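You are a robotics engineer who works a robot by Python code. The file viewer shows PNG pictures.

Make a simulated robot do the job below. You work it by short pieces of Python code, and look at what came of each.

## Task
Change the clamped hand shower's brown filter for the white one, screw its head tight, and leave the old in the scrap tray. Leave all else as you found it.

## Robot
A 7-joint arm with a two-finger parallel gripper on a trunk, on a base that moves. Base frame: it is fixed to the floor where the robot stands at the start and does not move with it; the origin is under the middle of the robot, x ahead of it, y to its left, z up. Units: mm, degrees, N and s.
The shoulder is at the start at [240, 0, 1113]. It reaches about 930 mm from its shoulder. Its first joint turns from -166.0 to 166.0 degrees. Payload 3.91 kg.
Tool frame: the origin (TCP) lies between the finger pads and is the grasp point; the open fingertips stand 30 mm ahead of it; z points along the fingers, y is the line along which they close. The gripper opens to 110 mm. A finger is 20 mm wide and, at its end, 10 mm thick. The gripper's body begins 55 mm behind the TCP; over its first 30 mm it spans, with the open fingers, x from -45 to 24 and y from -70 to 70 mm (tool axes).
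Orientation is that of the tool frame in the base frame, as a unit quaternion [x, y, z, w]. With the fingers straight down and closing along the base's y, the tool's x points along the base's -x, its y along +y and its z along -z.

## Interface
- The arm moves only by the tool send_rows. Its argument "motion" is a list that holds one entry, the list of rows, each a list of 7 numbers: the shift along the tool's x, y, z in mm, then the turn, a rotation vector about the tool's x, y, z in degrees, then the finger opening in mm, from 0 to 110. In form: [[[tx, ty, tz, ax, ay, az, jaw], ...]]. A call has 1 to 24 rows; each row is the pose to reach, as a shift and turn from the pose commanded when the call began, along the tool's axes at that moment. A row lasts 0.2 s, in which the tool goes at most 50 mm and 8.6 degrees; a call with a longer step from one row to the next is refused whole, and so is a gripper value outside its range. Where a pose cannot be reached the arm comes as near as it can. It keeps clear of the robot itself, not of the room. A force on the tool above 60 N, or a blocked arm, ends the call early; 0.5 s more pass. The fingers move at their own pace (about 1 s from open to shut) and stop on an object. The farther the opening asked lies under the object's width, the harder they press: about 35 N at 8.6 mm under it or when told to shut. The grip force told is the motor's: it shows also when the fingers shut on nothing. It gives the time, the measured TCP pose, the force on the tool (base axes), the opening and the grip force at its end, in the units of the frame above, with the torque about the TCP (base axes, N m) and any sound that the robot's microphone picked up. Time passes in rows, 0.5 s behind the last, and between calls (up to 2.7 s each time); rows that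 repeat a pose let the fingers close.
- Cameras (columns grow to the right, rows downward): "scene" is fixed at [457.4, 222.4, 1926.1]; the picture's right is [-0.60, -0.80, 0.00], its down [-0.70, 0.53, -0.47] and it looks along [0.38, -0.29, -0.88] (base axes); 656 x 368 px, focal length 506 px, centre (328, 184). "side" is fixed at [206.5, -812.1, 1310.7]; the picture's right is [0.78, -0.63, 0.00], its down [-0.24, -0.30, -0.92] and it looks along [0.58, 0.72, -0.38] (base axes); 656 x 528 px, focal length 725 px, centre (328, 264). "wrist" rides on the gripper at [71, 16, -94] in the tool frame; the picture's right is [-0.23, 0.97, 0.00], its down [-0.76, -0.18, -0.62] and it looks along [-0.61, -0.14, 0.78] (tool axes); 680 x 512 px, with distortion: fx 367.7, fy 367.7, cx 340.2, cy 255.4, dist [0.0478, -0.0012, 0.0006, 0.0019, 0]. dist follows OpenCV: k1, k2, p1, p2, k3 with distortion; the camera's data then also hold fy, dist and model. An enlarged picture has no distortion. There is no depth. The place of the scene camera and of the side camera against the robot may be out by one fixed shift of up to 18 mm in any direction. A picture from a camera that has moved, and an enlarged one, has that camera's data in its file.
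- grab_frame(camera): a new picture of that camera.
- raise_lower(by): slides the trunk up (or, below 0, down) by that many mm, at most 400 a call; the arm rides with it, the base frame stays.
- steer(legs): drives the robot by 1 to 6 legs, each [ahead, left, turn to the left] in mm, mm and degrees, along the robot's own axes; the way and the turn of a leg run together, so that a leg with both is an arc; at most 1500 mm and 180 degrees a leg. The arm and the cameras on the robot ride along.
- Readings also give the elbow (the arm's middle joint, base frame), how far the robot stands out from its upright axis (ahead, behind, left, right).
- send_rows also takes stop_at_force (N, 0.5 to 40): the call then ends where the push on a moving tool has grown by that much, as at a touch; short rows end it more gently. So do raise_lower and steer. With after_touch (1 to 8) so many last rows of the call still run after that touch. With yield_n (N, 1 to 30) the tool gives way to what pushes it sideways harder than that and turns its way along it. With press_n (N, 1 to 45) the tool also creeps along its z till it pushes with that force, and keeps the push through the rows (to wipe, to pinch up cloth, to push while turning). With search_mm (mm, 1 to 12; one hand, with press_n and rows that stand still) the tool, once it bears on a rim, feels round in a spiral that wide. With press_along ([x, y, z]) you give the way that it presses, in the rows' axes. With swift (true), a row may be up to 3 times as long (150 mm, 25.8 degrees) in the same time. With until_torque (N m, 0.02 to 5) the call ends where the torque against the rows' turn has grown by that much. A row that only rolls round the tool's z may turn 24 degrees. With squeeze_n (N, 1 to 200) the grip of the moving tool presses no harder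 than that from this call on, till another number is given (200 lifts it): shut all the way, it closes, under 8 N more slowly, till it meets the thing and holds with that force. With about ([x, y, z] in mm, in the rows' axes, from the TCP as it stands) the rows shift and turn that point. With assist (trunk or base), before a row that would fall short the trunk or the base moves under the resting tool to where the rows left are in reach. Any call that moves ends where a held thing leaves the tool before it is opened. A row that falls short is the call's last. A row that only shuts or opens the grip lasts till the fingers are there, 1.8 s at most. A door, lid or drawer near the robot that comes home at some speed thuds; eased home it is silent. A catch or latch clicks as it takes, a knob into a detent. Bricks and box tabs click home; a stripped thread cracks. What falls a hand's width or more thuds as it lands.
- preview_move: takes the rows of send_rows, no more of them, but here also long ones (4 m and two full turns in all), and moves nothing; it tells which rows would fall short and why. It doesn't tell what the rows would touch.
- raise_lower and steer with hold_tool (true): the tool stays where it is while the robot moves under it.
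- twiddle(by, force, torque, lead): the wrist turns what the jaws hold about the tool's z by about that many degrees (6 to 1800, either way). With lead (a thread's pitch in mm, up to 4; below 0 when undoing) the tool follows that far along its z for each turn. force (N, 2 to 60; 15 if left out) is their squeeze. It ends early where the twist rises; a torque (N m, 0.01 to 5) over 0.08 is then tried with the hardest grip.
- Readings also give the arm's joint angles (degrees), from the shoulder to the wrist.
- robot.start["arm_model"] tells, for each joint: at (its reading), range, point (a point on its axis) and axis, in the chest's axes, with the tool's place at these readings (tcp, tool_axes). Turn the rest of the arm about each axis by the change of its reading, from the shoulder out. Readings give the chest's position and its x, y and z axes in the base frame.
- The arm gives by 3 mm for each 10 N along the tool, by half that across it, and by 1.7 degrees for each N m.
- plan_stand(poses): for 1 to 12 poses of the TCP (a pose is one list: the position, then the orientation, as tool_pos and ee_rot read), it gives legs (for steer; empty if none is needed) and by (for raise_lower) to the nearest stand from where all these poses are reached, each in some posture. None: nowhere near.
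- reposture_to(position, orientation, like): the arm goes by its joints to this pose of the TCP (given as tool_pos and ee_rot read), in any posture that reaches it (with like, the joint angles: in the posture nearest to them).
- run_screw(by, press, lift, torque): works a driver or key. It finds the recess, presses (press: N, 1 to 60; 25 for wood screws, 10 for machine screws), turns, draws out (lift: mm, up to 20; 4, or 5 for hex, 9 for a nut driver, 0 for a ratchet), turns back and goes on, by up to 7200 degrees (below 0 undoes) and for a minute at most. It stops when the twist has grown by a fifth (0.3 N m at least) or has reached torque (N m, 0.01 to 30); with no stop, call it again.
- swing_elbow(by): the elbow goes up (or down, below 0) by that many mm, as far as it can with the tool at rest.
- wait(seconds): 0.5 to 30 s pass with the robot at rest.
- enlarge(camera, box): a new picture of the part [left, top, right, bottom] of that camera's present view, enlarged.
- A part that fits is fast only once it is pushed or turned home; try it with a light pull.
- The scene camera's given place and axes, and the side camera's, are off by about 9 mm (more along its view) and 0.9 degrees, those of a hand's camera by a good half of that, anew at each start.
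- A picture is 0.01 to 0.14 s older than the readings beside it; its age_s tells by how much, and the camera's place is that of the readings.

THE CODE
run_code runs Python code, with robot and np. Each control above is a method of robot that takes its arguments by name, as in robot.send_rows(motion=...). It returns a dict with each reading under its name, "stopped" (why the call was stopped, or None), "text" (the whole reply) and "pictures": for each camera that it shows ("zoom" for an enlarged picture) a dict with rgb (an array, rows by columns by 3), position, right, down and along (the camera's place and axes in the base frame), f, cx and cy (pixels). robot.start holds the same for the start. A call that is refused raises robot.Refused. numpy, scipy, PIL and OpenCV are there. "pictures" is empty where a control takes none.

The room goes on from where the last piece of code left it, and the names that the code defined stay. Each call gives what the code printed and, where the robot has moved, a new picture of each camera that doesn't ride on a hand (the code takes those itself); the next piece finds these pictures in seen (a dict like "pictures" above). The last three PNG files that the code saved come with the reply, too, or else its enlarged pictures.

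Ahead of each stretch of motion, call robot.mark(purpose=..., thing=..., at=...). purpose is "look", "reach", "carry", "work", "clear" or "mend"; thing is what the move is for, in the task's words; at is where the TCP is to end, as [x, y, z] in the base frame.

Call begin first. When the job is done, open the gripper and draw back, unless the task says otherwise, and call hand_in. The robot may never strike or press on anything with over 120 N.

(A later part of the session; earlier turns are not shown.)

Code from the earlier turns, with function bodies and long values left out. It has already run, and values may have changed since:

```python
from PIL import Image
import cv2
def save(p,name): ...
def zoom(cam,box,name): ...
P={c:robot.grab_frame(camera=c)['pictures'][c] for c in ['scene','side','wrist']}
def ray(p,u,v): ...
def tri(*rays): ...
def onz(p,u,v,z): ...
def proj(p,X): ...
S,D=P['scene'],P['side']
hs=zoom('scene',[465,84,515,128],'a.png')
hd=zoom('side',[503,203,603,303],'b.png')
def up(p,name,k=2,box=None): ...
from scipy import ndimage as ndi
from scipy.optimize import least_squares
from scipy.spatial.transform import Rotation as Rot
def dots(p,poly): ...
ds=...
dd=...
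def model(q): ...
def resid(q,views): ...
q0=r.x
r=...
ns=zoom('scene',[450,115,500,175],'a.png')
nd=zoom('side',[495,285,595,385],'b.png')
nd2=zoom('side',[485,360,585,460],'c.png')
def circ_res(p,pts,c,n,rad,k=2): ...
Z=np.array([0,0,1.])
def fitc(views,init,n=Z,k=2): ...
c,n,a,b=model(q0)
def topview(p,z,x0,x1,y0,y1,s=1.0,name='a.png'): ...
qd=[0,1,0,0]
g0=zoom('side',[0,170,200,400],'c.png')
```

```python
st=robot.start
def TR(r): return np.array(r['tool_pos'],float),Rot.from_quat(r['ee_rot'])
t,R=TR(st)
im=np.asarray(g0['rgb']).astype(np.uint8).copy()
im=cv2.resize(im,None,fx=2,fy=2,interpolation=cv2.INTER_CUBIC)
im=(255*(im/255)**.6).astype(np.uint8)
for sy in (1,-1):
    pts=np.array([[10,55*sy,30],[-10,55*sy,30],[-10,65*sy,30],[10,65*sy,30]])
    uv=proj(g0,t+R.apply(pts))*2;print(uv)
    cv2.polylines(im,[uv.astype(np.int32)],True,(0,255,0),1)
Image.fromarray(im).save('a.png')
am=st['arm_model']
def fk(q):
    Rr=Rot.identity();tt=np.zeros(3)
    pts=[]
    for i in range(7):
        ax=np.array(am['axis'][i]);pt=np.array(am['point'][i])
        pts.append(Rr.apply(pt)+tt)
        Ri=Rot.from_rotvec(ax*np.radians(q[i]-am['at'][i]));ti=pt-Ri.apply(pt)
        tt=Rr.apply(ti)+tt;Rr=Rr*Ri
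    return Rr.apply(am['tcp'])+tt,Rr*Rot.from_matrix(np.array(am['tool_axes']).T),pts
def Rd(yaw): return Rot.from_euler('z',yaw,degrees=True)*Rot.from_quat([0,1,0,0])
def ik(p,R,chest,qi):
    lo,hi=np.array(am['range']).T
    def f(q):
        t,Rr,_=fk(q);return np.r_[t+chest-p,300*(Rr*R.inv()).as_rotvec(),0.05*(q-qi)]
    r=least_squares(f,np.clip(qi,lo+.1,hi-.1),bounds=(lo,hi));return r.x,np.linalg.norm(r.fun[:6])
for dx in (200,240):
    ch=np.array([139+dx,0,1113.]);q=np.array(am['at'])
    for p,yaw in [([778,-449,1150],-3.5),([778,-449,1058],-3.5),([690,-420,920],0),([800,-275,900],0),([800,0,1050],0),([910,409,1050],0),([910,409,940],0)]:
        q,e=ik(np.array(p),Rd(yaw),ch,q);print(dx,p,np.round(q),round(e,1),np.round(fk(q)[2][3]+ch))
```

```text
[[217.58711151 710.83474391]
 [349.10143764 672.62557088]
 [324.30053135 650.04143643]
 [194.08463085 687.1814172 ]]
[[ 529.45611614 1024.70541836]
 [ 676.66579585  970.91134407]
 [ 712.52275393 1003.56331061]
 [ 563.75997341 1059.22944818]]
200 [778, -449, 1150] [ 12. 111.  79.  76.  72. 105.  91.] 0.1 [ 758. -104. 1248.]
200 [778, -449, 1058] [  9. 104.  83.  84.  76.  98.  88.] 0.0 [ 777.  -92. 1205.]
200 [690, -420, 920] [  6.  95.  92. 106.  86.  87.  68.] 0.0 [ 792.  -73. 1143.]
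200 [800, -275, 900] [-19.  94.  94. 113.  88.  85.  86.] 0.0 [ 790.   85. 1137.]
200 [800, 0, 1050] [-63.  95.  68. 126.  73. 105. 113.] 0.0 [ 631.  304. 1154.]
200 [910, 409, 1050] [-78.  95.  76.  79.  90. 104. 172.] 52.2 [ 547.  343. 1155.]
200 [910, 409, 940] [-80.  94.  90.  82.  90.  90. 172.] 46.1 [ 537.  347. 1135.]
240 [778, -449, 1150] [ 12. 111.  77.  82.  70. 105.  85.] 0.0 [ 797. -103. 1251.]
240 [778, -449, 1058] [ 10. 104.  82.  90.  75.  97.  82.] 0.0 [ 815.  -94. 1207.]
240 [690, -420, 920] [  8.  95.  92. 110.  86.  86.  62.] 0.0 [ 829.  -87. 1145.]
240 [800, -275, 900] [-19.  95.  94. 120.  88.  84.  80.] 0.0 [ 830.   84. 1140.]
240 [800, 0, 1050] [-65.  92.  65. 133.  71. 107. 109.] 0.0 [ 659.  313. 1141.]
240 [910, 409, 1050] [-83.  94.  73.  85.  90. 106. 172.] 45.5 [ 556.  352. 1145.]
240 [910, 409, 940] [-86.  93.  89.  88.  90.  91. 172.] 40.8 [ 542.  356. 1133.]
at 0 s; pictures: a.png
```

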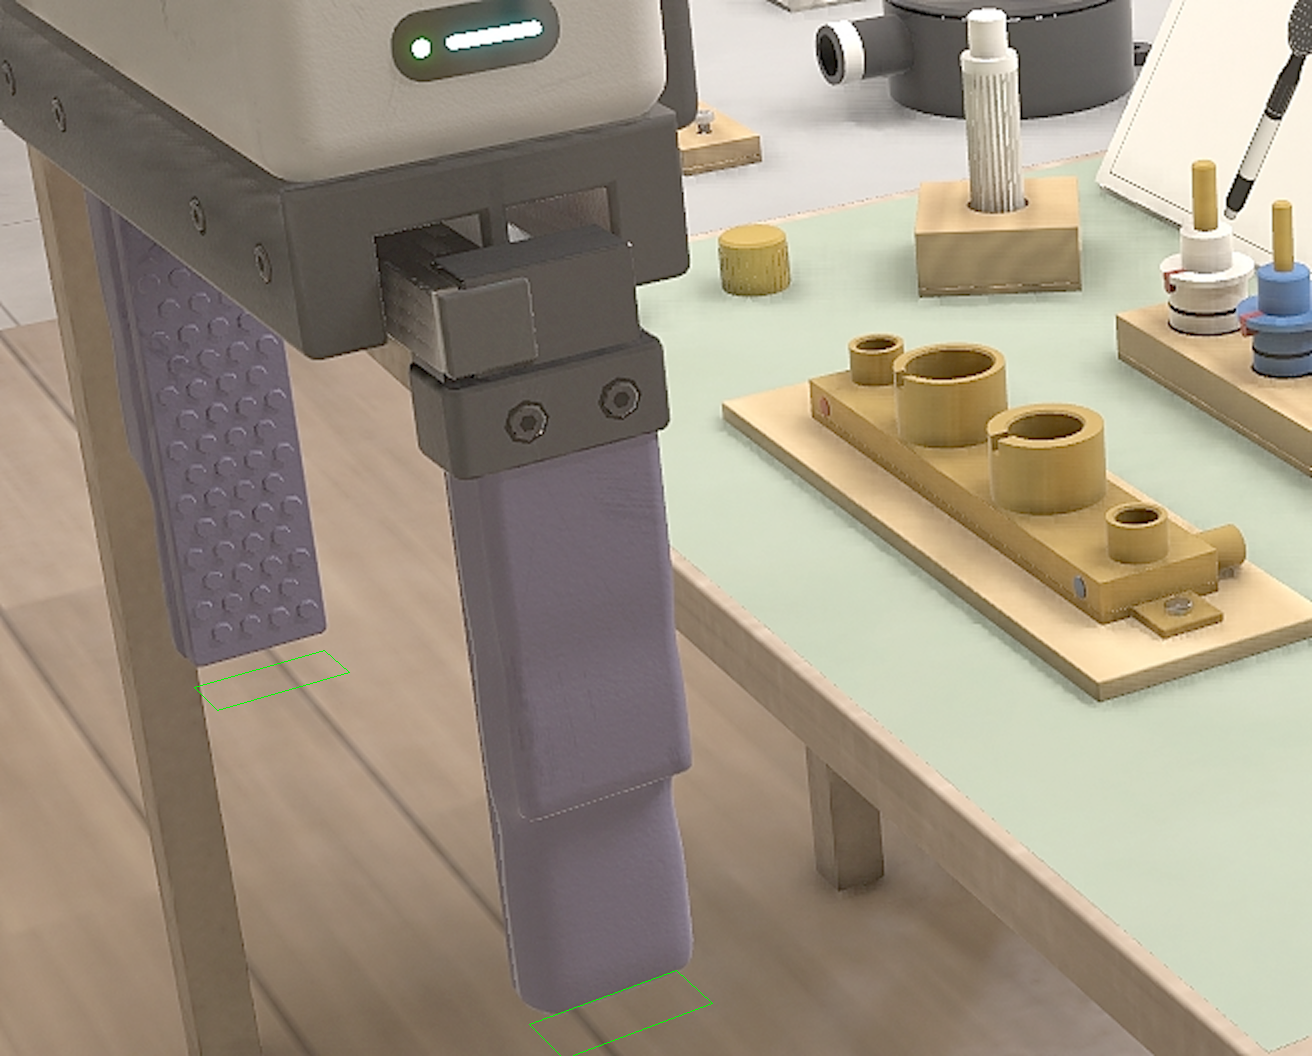

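```python
def show(r):
    print({k:r[k] for k in r if k not in('pictures','text','chest axes','stands out','trunk travel left (down, up)')})
robot.mark(purpose='reach',thing="hand shower's head",at=[566,-403,1113])
r=robot.steer(legs=[[220,0,0]])
print(r['text'])
last=r
W0=robot.grab_frame(camera='wrist')['pictures']['wrist'];save(W0,'a.png')
for c in ['scene','side']:
    p=robot.grab_frame(camera=c)['pictures'][c];print({k:v for k,v in p.items() if k!='rgb'})
```

```text
time: 2.0
tool_pos: [566.0, -402.5, 1114.0]
ee_rot: [-0.001, 1.0, 0.0, 0.0]
ft_force: [-0.2, -1.3, 0.0]
torque: [-0.01, 0.0, 0.01]
opening: 110.3
grasp_force: 0.0
joint angles: [13.7, 112.5, 72.8, 111.4, 62.7, 96.5, 49.9]
elbow: [771.1, -108.0, 1260.8]
trunk travel left (down, up): [-628.0, 55.0]
robot x, y, heading: [220.6, -2.8, 0.1]
stands out: [628.0, 340.0, 340.0, 473.0]
chest position: [358.5, 0.1, 1112.3]
chest axes: [[1.0, 0.0015, -0.0004], [-0.0015, 1.0, 0.0], [0.0004, 0.0, 1.0]]
{'position': array([ 457.4,  222.4, 1926.1]), 'right': array([-0.602 , -0.7985,  0.    ]), 'down': array([-0.7028,  0.5299, -0.4747]), 'along': array([ 0.3791, -0.2858, -0.8801]), 'f': 505.5, 'cx': 328.0, 'cy': 184.0, 'age_s': 0.071}
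{'position': array([ 206.5, -812.1, 1310.7]), 'right': array([ 0.7765, -0.6301,  0.    ]), 'down': array([-0.2413, -0.2973, -0.9238]), 'along': array([ 0.5821,  0.7173, -0.3829]), 'f': 725.3, 'cx': 328.0, 'cy': 264.0, 'age_s': 0.078}
at 2 s; pictures: scene, side, a.png
```

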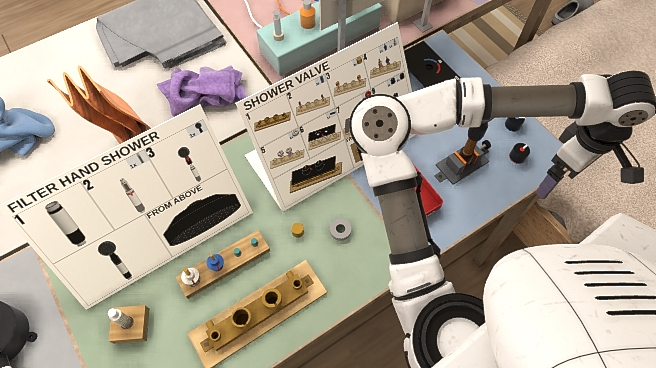

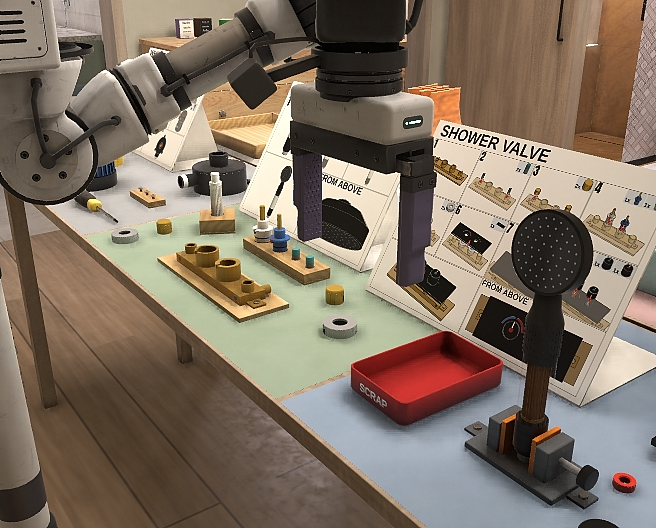

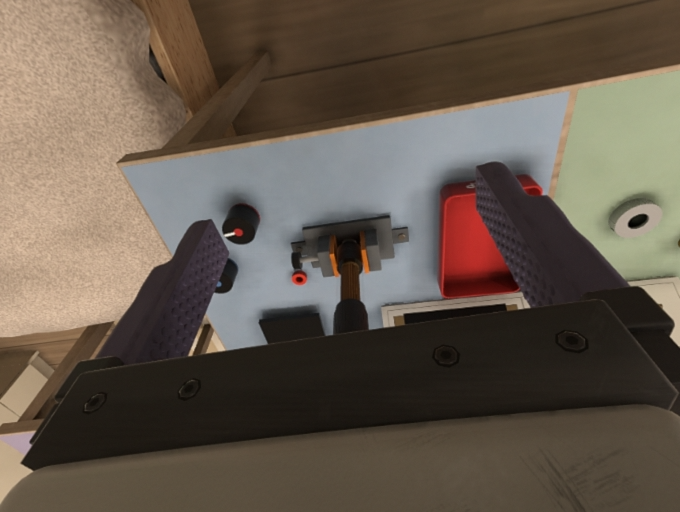

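```python
def overlay(p,polys,name,k=2,gam=.6,pts=None):
    im=np.asarray(p['rgb']).astype(np.uint8).copy()
    im=cv2.resize(im,None,fx=k,fy=k,interpolation=cv2.INTER_CUBIC)
    im=(255*(im/255)**gam).astype(np.uint8)
    for X in polys:
        uv=proj(p,X)*k-.5
        cv2.polylines(im,[np.round(uv*16).astype(np.int32)],True,(0,255,0),1,cv2.LINE_AA,4)
    Image.fromarray(im).save(name)
def tips(r):
    t,R=TR(r);h=r['opening']/2
    return [t+R.apply(np.array([[10,h*sy,30],[-10,h*sy,30],[-10,(h+10)*sy,30],[10,(h+10)*sy,30]])) for sy in (1,-1)]
def circ(c,rad,n=Z):
    n=np.array(n,float);a=np.cross(n,[0.3,1,0.1]);a/=np.linalg.norm(a);b=np.cross(n,a)
    th=np.linspace(0,2*np.pi,60)
    return np.array(c)+rad*(np.outer(np.cos(th),a)+np.outer(np.sin(th),b))
r1=last
g1=zoom('side',[285,150,455,290],'a.png');overlay(g1,tips(r1),'a.png')
w1=zoom('wrist',[270,200,430,340],'b.png')
overlay(w1,[circ([778,-449,869.1],17),circ([778,-449,940.9],17),circ([778,-449,950],18.5)],'b.png')
overlay(W0,tips(r1),'c.png')
print({k:v for k,v in w1.items() if k!='rgb'})
```

```text
{'position': array([ 495. , -385.4, 1207.3]), 'right': array([ 2.246e-01,  9.745e-01, -4.000e-04]), 'down': array([ 0.7621, -0.1754,  0.6232]), 'along': array([ 0.6072, -0.1403, -0.782 ]), 'f': 1351.3, 'cx': 304.5, 'cy': 203.3, 'age_s': 0.088}
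at 2 s; pictures: a.png, b.png, c.png
```

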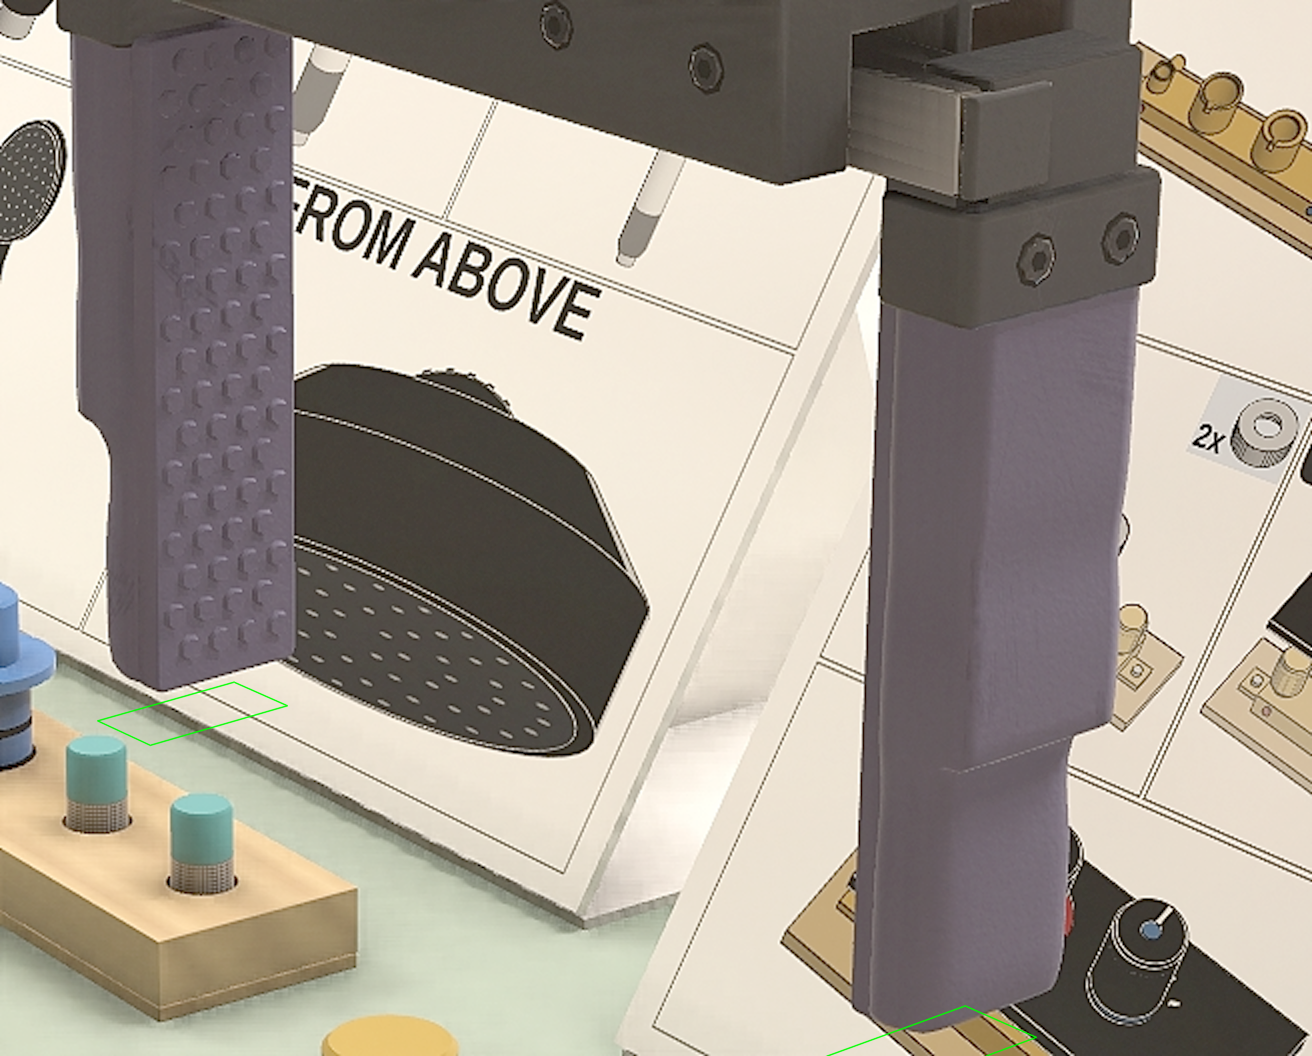

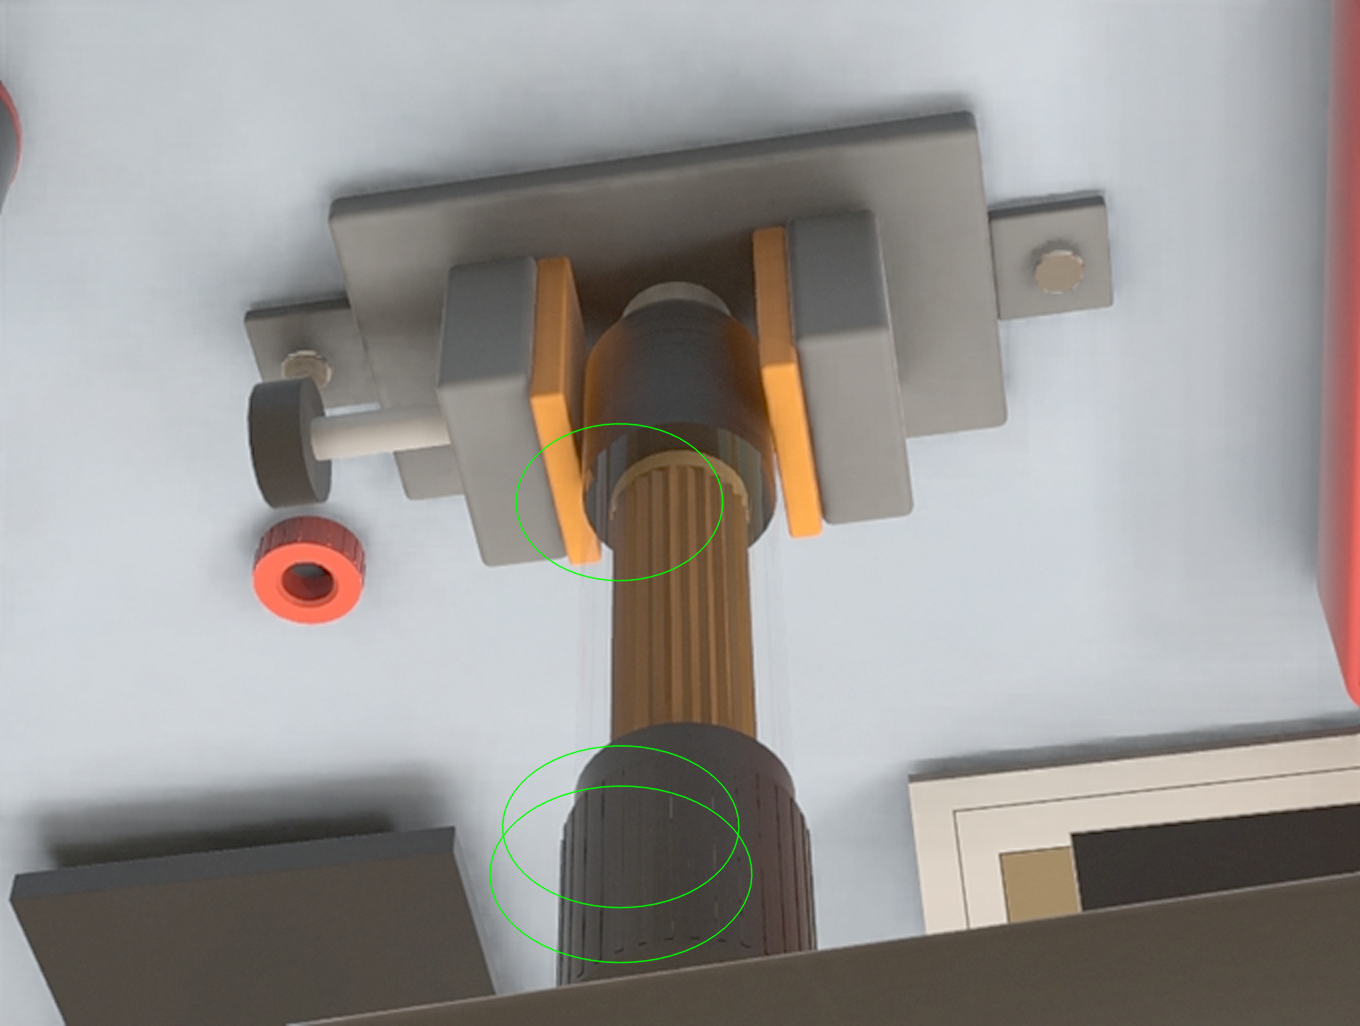

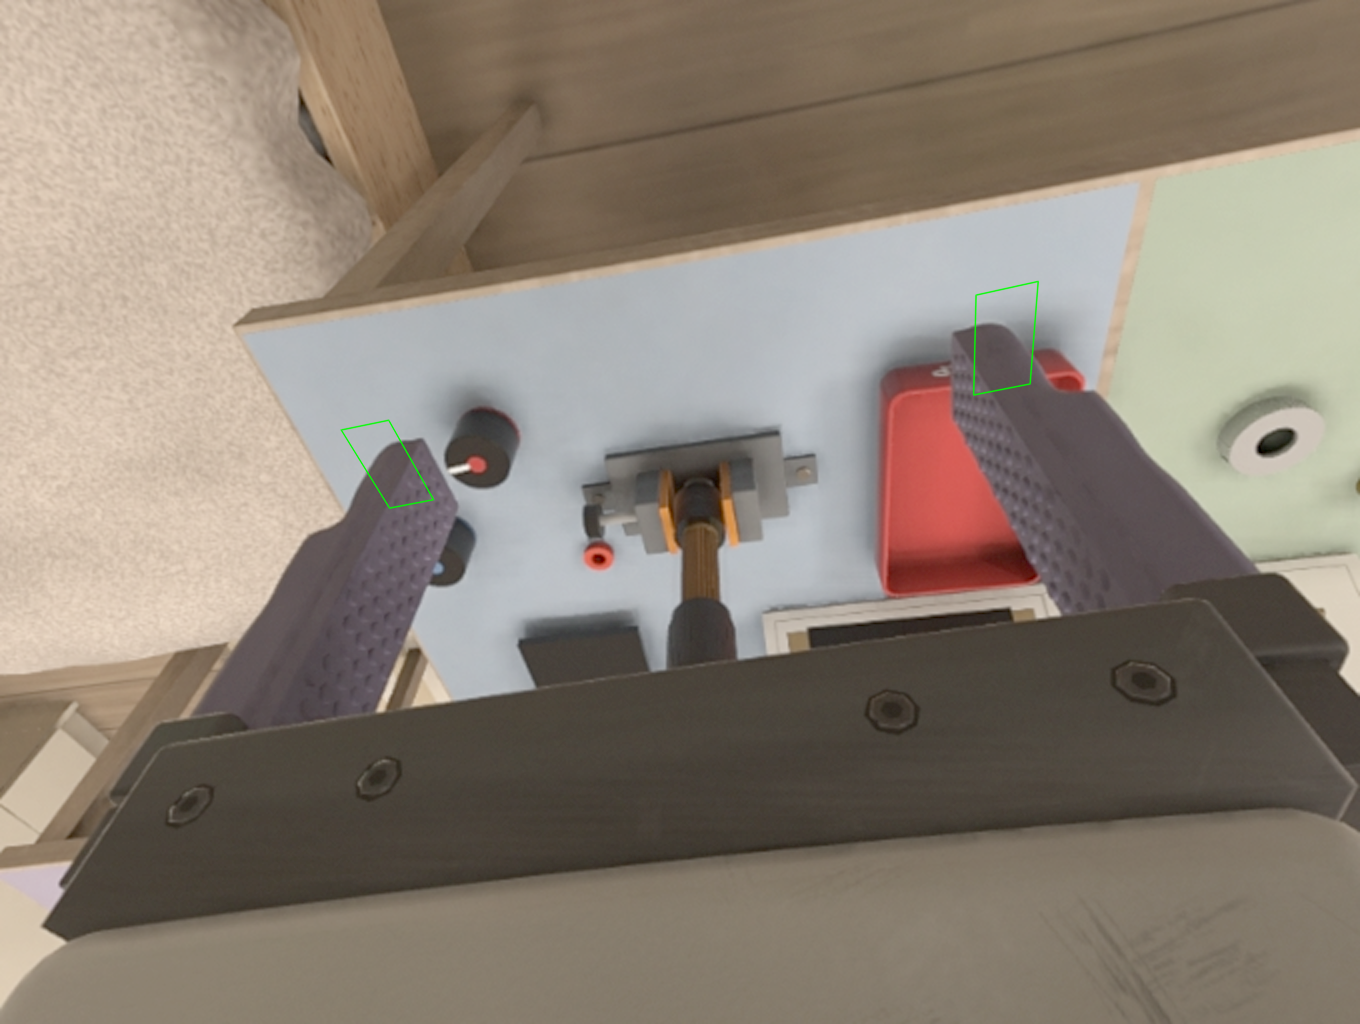

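```python
from scipy.spatial.transform import Slerp
LOG=[]
def send(rows,**kw):
    global last
    r=robot.send_rows(motion=[[list(map(float,x)) for x in rows]],**kw)
    last=r;LOG.append(r)
    t,R=TR(r);e=(R*Rd(0).inv()).as_euler('zyx',degrees=True)
    print('t',r['time'],'pos',r['tool_pos'],'yaw,py,rx',np.round(e,2),'F',r['ft_force'],'T',r['torque'],'open',r['opening'],'grip',r['grasp_force'],'q',r['joint angles'],'stop:',r['stopped'])
    extra={k:v for k,v in r.items() if k not in ('stopped','text','time','tool_pos','ee_rot','ft_force','torque','opening','grasp_force','joint angles','elbow','trunk travel left (down, up)','robot x, y, heading','stands out','chest position','chest axes','pictures')}
    if extra: print('   ',extra)
    return r
def rel(t0,R0,p,R,jaw):
    return np.r_[R0.inv().apply(np.array(p,float)-t0),np.degrees((R0.inv()*R).as_rotvec()),jaw]
def ease(n):
    s=np.arange(1,n+1)/n; return 0.35*s+0.65*(3*s**2-2*s**3)
def path(pts,R1,jaw,n=None,frm=None,rad=40,step=38,rspan=(0,1)):
    t0,R0=frm or TR(last)
    pts=[t0]+[np.array(p,float) for p in pts]
    dense=[pts[0]]
    for i in range(1,len(pts)-1):
        a,b,c=pts[i-1:i+2];la=np.linalg.norm(a-b);lc=np.linalg.norm(c-b)
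        A=b+(a-b)/la*min(rad,la/2);C=b+(c-b)/lc*min(rad,lc/2)
        dense+=[(1-s)**2*A+2*s*(1-s)*b+s*s*C for s in np.linspace(0,1,12)]
    dense.append(pts[-1]);dense=np.array(dense)
    L=np.r_[0,np.cumsum(np.linalg.norm(np.diff(dense,axis=0),axis=1))]
    ang=np.degrees((R0.inv()*R1).magnitude())
    n=n or int(max(2,np.ceil(1.33*L[-1]/step),np.ceil(1.33*ang/8/(rspan[1]-rspan[0]))))
    sl=Slerp([0,1],Rot.concatenate([R0,R1]))
    rows=[]
    for s in ease(n):
        p=[np.interp(s*L[-1],L,dense[:,k]) for k in range(3)]
        rows.append(rel(t0,R0,p,sl(np.clip((s-rspan[0])/(rspan[1]-rspan[0]),0,1)),jaw))
    return rows
robot.mark(purpose='reach',thing="hand shower's head",at=[780,-441,1138])
r2=send(path([[690,-432,1146],[780,-441,1138]],Rd(-3.5),110))
W2=robot.grab_frame(camera='wrist')['pictures']['wrist']
overlay(W2,[],'a.png')
g2=zoom('side',[470,90,640,300],'b.png');overlay(g2,tips(r2),'b.png')
```

```text
t 4.1 pos [780.0, -440.5, 1135.2] yaw,py,rx [-3.32 -0.11 -0.12] F [0.4, 0.0, 0.4] T [0.01, -0.04, -0.02] open 110.3 grip 0.1 q [10.4, 108.9, 76.8, 81.7, 72.6, 105.0, 86.9] stop: None
    {"joints allow a turn about the tool's z of": [80.0, -260.0]}
at 4 s; pictures: scene, side, a.png, b.png
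```

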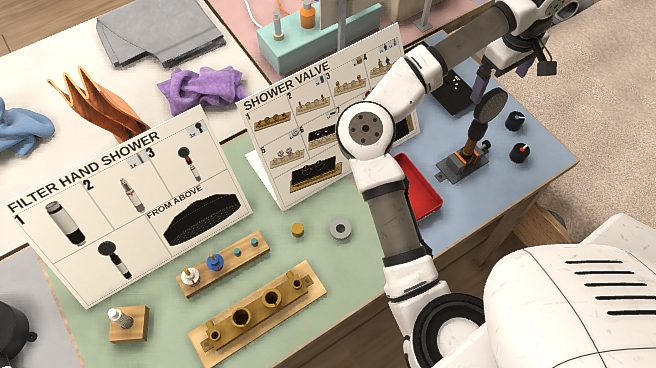

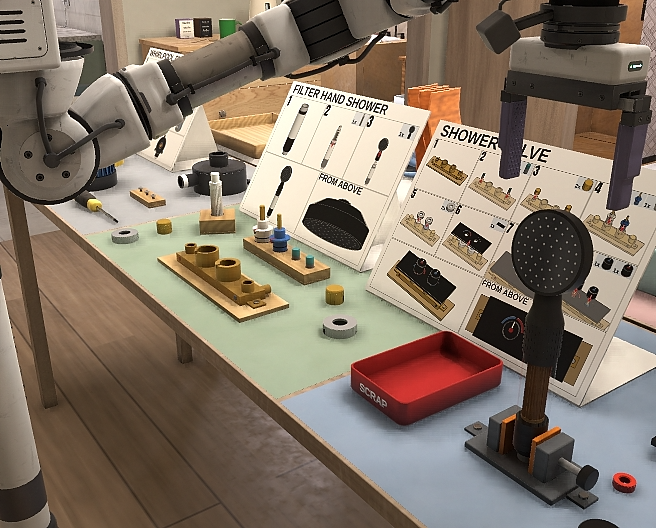

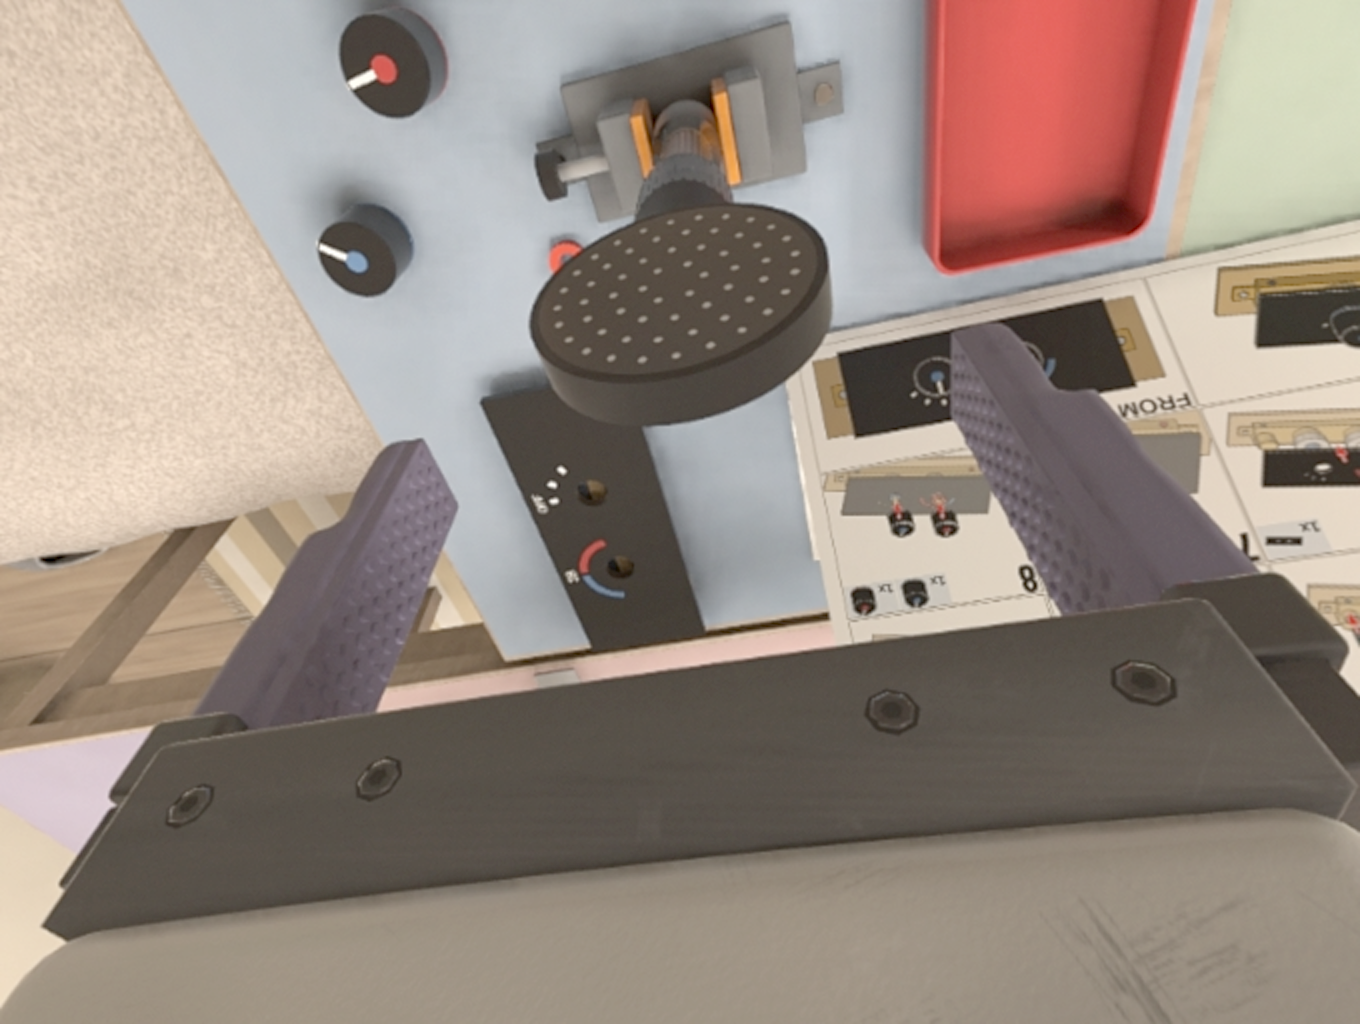

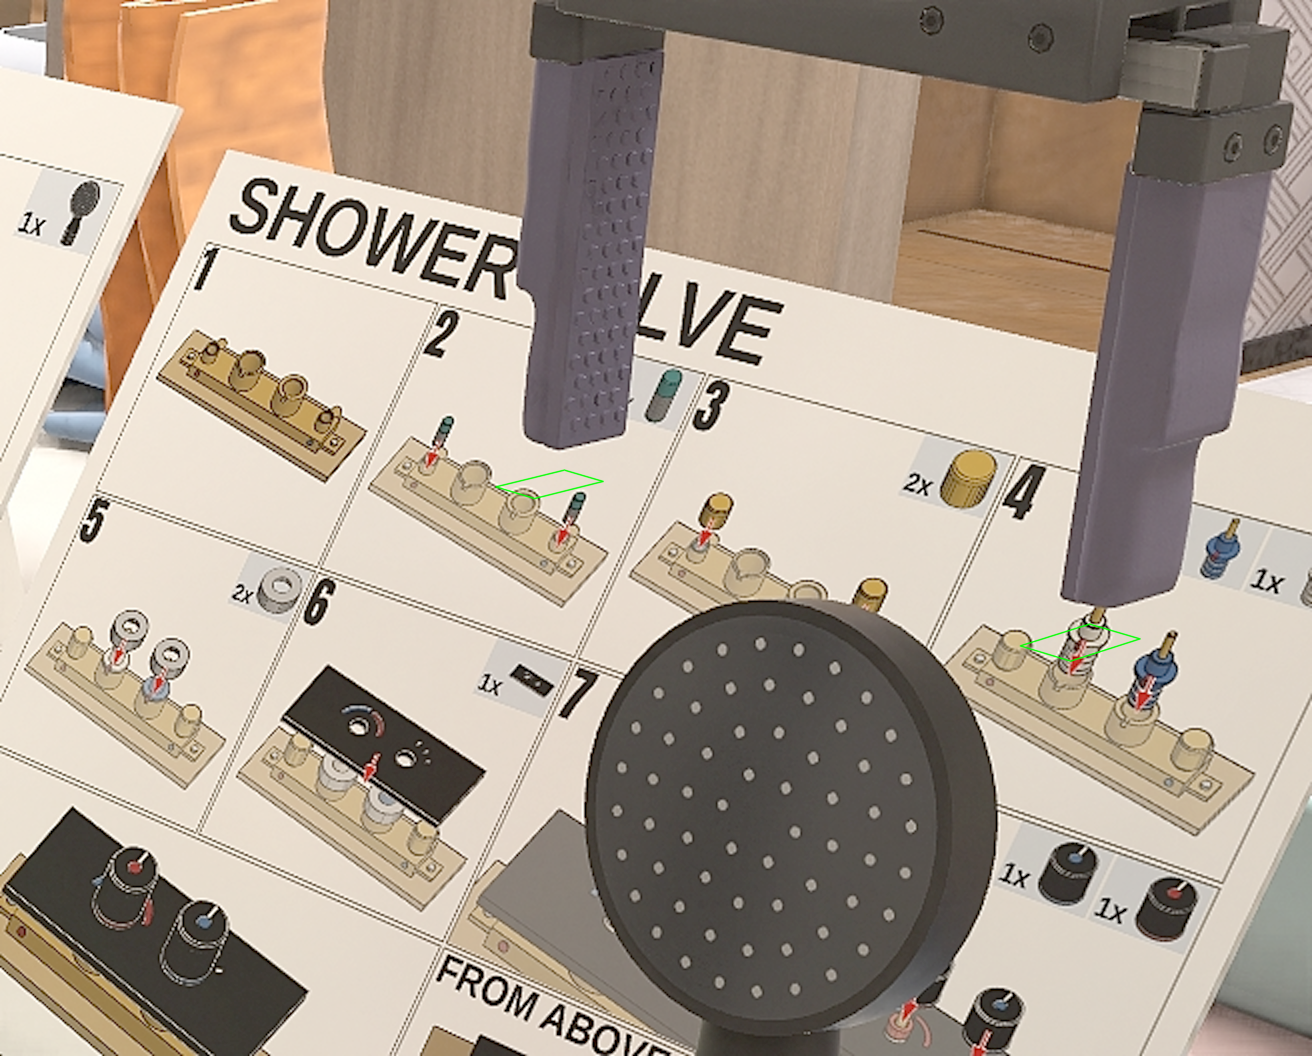

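```python
w2=zoom('wrist',[255,90,425,220],'a.png');overlay(w2,[],'a.png')
w2b=zoom('wrist',[150,0,430,150],'b.png');overlay(w2b,[],'b.png')
s2=zoom('scene',[425,100,545,190],'c.png');overlay(s2,[],'c.png')
```

```text
at 4 s; pictures: a.png, b.png, c.png
```

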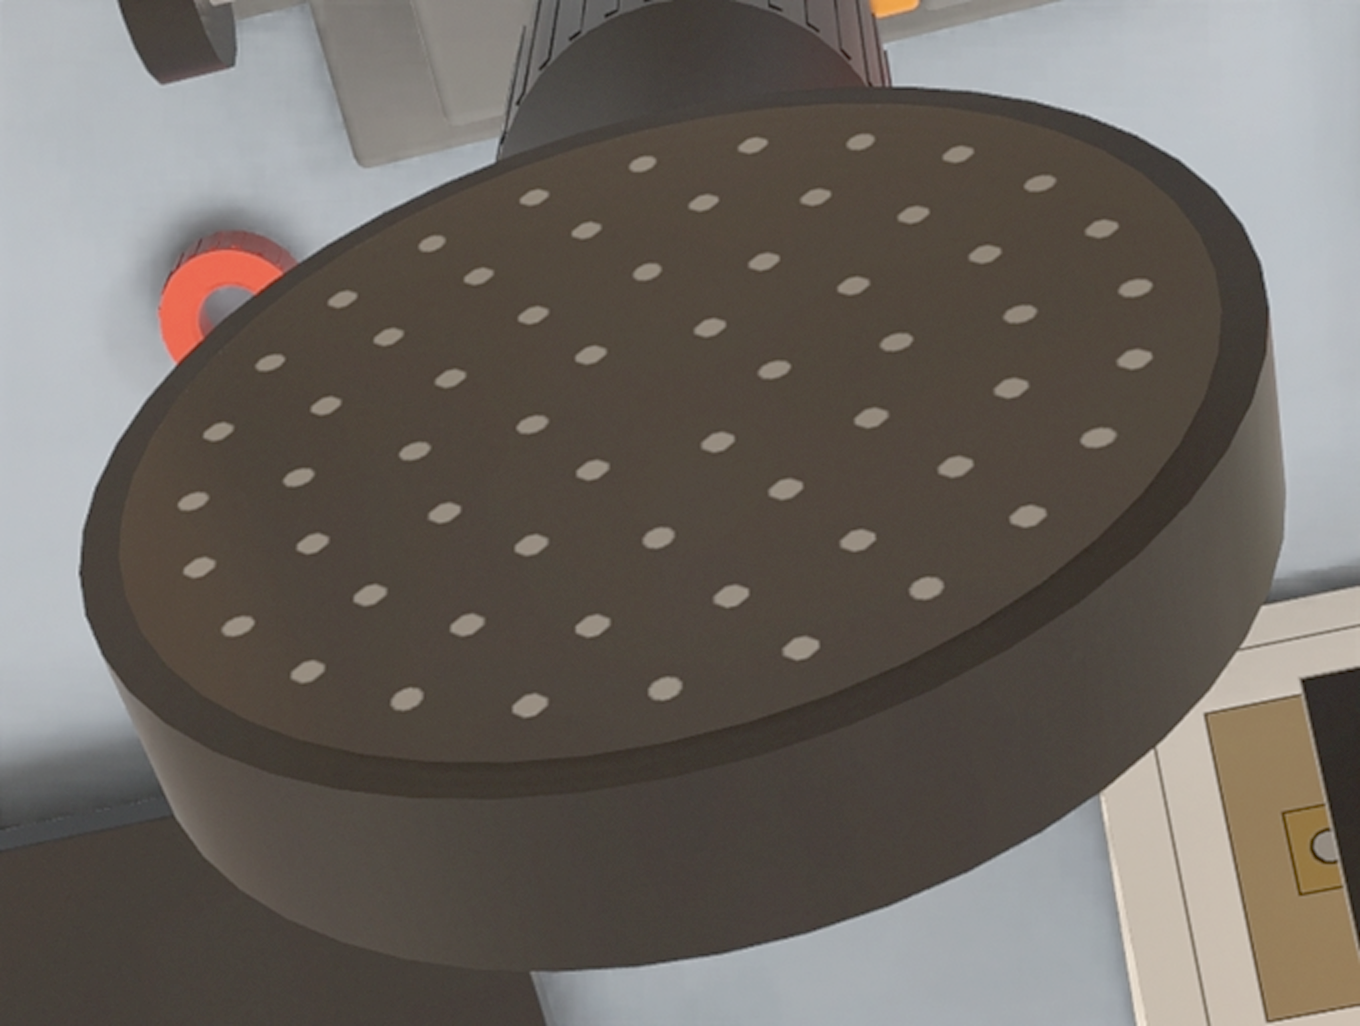

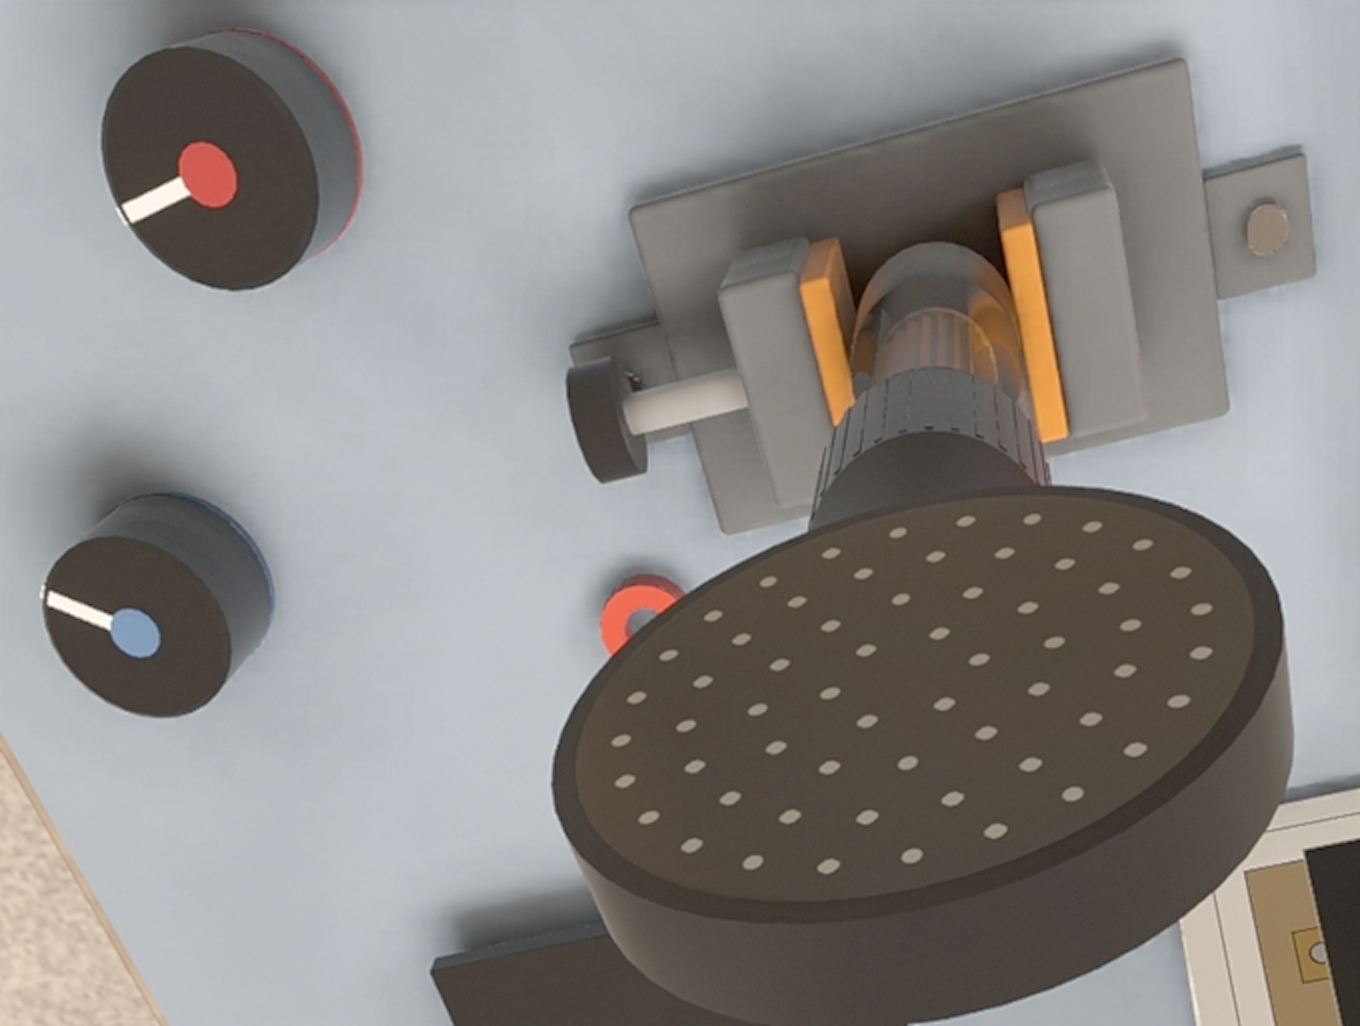

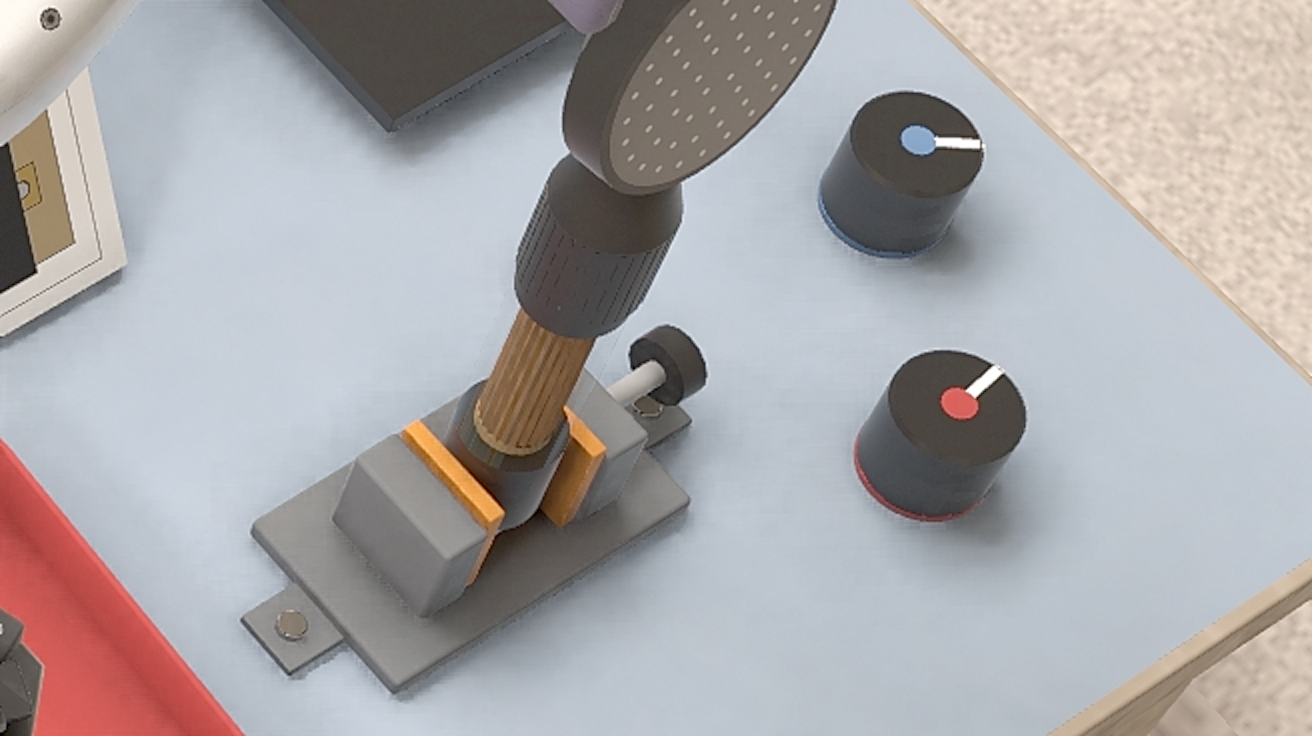

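```python
dw=dots(w2,[(140,540),(200,390),(420,210),(700,125),(950,120),(1150,200),(1200,330),(1100,510),(850,670),(550,745),(300,720),(180,640)])
print(len(dw))
def camR(p): return np.array([p['right'],p['down'],p['along']]).T
# nominal wrist camera in tool
Rc=[];tc=[]
for rr,p in [(st,P['wrist']),(r1,W0),(r2,W2)]:
    t,R=TR(rr);Rc.append(R.inv()*Rot.from_matrix(camR(p)));tc.append(R.inv().apply(p['position']-t))
print(np.round(tc,1),[np.round(np.degrees((x*Rc[0].inv()).as_rotvec()),2) for x in Rc])
def corr(p,e):
    M=camR(p);q=dict(p);q['position']=np.array(p['position'])+M@e[:3]
    M2=M@Rot.from_rotvec(np.radians(e[3:6])).as_matrix();q['right'],q['down'],q['along']=M2.T
    return q
def kind(p):
    return 'scene' if abs(p['position'][2]-1926.1)<.2 else 'side' if abs(p['position'][1]+812.1)<.2 else 'wrist'
poses=[st,r1,r2]
# (pic, pose index, name, u, v, sigma(px at x2))
GO=[(g0,0,'A',527,423,3),(g0,0,'B',619,399,3),(g0,0,'P1',263,263,3),(g0,0,'P2',197,215,3),(g0,0,'P3',58,114,3),(g0,0,'P4',8,77,3),
(g1,1,'A',1036,259,3),(g1,1,'B',1121,238,3),(g1,1,'P1',706,68,3),(g1,1,'P2',555,25,3),
(g2,2,'A',1233,148,2),(g2,2,'B',1274,139,2),(g2,2,'P1',1041,37,2),(g2,2,'P2',931,19,2),
(W2,2,'P1',190,805,2),(W2,2,'P2',379,778,2),(W2,2,'P3',892,710,2),(W2,2,'P4',1144,682,2),
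(W2,2,'Tmp',422,439,2),(W2,2,'Tmm',458,506,3),(W2,2,'Tpp',951,333,2),(W2,2,'Tpm',953,415,4),
(g2,2,'Tpp',557,449,4),(g2,2,'Tpm',626,436,3),(g1,1,'Tpp',160,692,5),(g1,1,'Tpm',295,659,4),(g0,0,'Tpp',196,668,5),(g0,0,'Tpm',328,631,4),(g2,2,'Tmp',1061,595,3),(g1,1,'Tmp',852,1007,4)]
WO=[(w1,1,'bolt',1059,271,2),(w2b,2,'bolt',1268,229,2),(s2,None,'bolt',291,624,2),(nd2,None,'bolt',52,699,4),
(w2b,2,'red',207,174,2),(s2,None,'red',960,403,2),(W0,1,'red',476,464.5,1.5),(w2b,2,'blue',135,633,2),(s2,None,'blue',918,140,2),(W0,1,'blue',437,567,3),
(w1,1,'pc',1005,421,4),(w2b,2,'pc',1227,411,4),(s2,None,'pc',252,526,4),(w1,1,'pd',974,126,4),(w2b,2,'pd',1185,62,4),(s2,None,'pd',395,683,4),
(w1,1,'pe',329,216,4),(w2b,2,'pe',630,213,4),(s2,None,'pe',690,501,4),(w1,1,'bp',455,851,4),(s2,None,'bp',392,121,4),(w1,1,'bq',11,899,4),(w2b,2,'bq',431,971,4)]
wn=sorted(set(o[2] for o in WO))
W_init=np.array([tri(*[ray(o[0],o[3]/2,o[4]/2) for o in WO if o[2]==n_])[0] for n_ in wn])
CO=[('bt',nd2,None,[(455,590),(470,553),(510,527),(465,640),(520,682),(600,708),(680,714),(750,703),(795,670),(804,640),(790,597),(760,571)]),('bt',ns,None,[(525,385),(495,402),(480,440),(492,485),(530,513),(580,523),(625,505),(648,470),(648,445)]),
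('bt',w1,1,[(583,495),(592,525),(612,548),(750,547),(769,524),(776,495),(735,433),(680,420),(625,433)]),
('ct',nd,None,[(478,408),(530,430),(604,455),(675,464),(750,464),(820,448)]),('ct',ns,None,[(625,140),(660,175),(700,192),(750,198),(790,186),(812,160)]),('ct',w2b,2,[(822,495),(845,462),(880,440),(930,431),(980,438),(1015,456),(1040,482)]),
('rb',nd,None,[(422,755),(440,795),(480,825),(550,853),(640,866),(720,860),(770,838),(787,812)]),('rb',ns,None,[(567,240),(578,278),(610,308),(660,323),(700,318),(730,300)]),('rb',w1,1,[(580,780),(612,741),(650,726),(690,722),(730,728),(757,739),(790,778)])]
def unpack(x):
    E={'scene':x[0:6],'side':x[6:12],'wrist':x[12:18]};dp=x[18:27].reshape(3,3);g=x[27:37];face=x[37:43];ax=x[43:51];W=x[51:].reshape(-1,3)
    return E,dp,g,face,ax,W
def cam(p,i,E,dp):
    q=corr(p,E[kind(p)])
    if kind(p)=='wrist':
        t,R=TR(poses[i]);q['position']=q['position']-p['position']+t+R.apply(np.mean(tc,0))+dp[i]
    return q
def F(x):
    E,dp,g,face,ax,W=unpack(x)
    G={'A':[g[0],-g[1],g[2]],'B':[-g[0],-g[1],g[2]],'P1':[g[3],-g[4],g[6]],'P4':[g[3],g[4],g[6]],'P2':[g[3],-g[5],g[6]],'P3':[g[3],g[5],g[6]],
       'Tpp':[g[7],g[8],g[9]],'Tpm':[-g[7],g[8],g[9]],'Tmp':[g[7],-g[8],g[9]],'Tmm':[-g[7],-g[8],g[9]]}
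    o=[]
    for p,i,n_,u,v,s in GO:
        t,R=TR(poses[i]);o+=list((proj(cam(p,i,E,dp),t+dp[i]+R.apply(G[n_]))*2-[u,v])/s)
    for p,i,n_,u,v,s in WO:
        o+=list((proj(cam(p,i,E,dp),W[wn.index(n_)])*2-[u,v])/s)
    for n_,p,i,pts in CO:
        k={'bt':2,'ct':4,'rb':6}[n_]
        o+=list(np.array(circ_res(cam(p,i,E,dp),pts,np.array([ax[0],ax[1],ax[k]]),Z,ax[k+1]))/0.5)
    rs=resid(face,[(cam(hs,None,E,dp),ds),(cam(hd,None,E,dp),dd),(cam(w2,2,E,dp),dw)]).reshape(3,60)
    for sl in (slice(0,6),slice(6,18),slice(18,36)): rs[:,sl]-=rs[:,sl].mean()
    o+=list(rs.ravel()/0.2)
    o+=list(E['scene']/[10,10,12,.7,.7,.7])+list(E['side']/[10,10,12,.7,.7,.7])+list(E['wrist']/[3,3,5,.4,.4,.4])+list(dp.ravel()/0.7)+list((g[7:]-[10,55.1,30])/[.5,.5,.5])
    return np.array(o)
x0=np.r_[np.zeros(27),[6,72,-45,24,55,32,-62,10,55,30],q0,[778,-449,869,17,984,18,941,17],W_init.ravel()]
sol=least_squares(F,x0,x_scale='jac',loss='soft_l1',max_nfev=40)
E,dp,g,face,ax,W=unpack(sol.x)
np.set_printoptions(precision=2,suppress=True,linewidth=150)
print(E,dp,g,face[:3],np.degrees(face[3:5]),face[5],ax,dict(zip(wn,W)),sep='\n')
print(np.std(sol.fun),sol.fun[:2*len(GO)+2*len(WO)])
sd=np.sqrt(np.diag(np.linalg.inv(sol.jac.T@sol.jac)));print(sd[12:18],sd[37:51])
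```

```text
60
[[ 72.   18.  -94. ]
 [ 71.   17.2 -93.3]
 [ 71.1  17.8 -96.5]] [array([0., 0., 0.]), array([ 0.  , -0.01, -0.14]), array([-0.07,  0.09,  0.1 ])]
{'scene': array([ 4.57,  3.27, 19.32, -0.04, -0.12,  0.25]), 'side': array([-0.23,  0.54, 10.81, -0.48, -0.08,  0.16]), 'wrist': array([  1.04,   0.65, -15.4 ,   0.88,  -1.15,  -0.53])}
[[ 0.16  0.46  2.27]
 [ 0.58  0.29 -0.63]
 [ 0.14 -0.55  1.01]]
[  5.51  71.45 -49.18  22.79  45.92  25.14 -64.94   9.54  55.32  29.74]
[ 764.24 -445.26 1050.94]
[176.39  10.03]
8.100001856723853
[ 776.41 -445.42  861.51   16.74  975.7    17.3   933.29   16.67]
{'blue': array([ 782.6 , -637.18,  837.67]), 'bolt': array([ 781.32, -373.99,  809.46]), 'bp': array([ 893.87, -520.49,  822.03]), 'bq': array([ 888.07, -619.21,  822.34]), 'pc': array([ 815.01, -389.44,  807.18]), 'pd': array([ 747.46, -385.23,  807.84]), 'pe': array([ 739.86, -502.82,  808.92]), 'red': array([ 707.05, -573.44,  838.88])}
6.131476634544079 [-0.26  0.58  0.15  0.45  0.38 -0.05  0.39 -0.01 -0.03 -0.29 -0.43 -0.34  0.03  0.45 -0.17  0.02  0.52 -0.77  0.52 -1.06  0.27 -0.81 -0.28 -0.61
  0.5  -0.88  0.62 -0.82  0.64 -0.69 -0.82 -0.68 -1.82 -0.26 -0.04 -1.11  5.06  0.19  3.23  0.32  1.3  -1.05  0.46 -0.11  0.45  0.25 -0.27 -0.87
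  0.32  0.19 -0.16 -1.18  0.27  0.41 -0.52  0.46 -0.85  0.78 -0.45  0.54  3.05  1.61 -0.52 -1.1   0.05  0.4   1.3   0.52 -0.43 -0.25 -0.81 -1.31
  0.53 -1.25 -0.07 -0.62 -0.74 -1.18 -0.76 -0.55  0.37  0.12 -0.64 -0.15 -0.2   0.    0.56  0.39 -1.17 -0.04 -0.08  0.66  0.55 -0.29 -0.69 -0.07
 -0.22 -0.71 -0.04  0.06 -0.04  0.11  0.11 -0.03 -0.13  0.04]
[0.32 0.62 0.82 0.16 0.16 0.14] [0.78 0.85 1.26 0.   0.   0.02 1.   1.01 1.58 0.12 1.37 0.45 1.42 0.28]
at 4 s; pictures: none, as the robot has not moved
```

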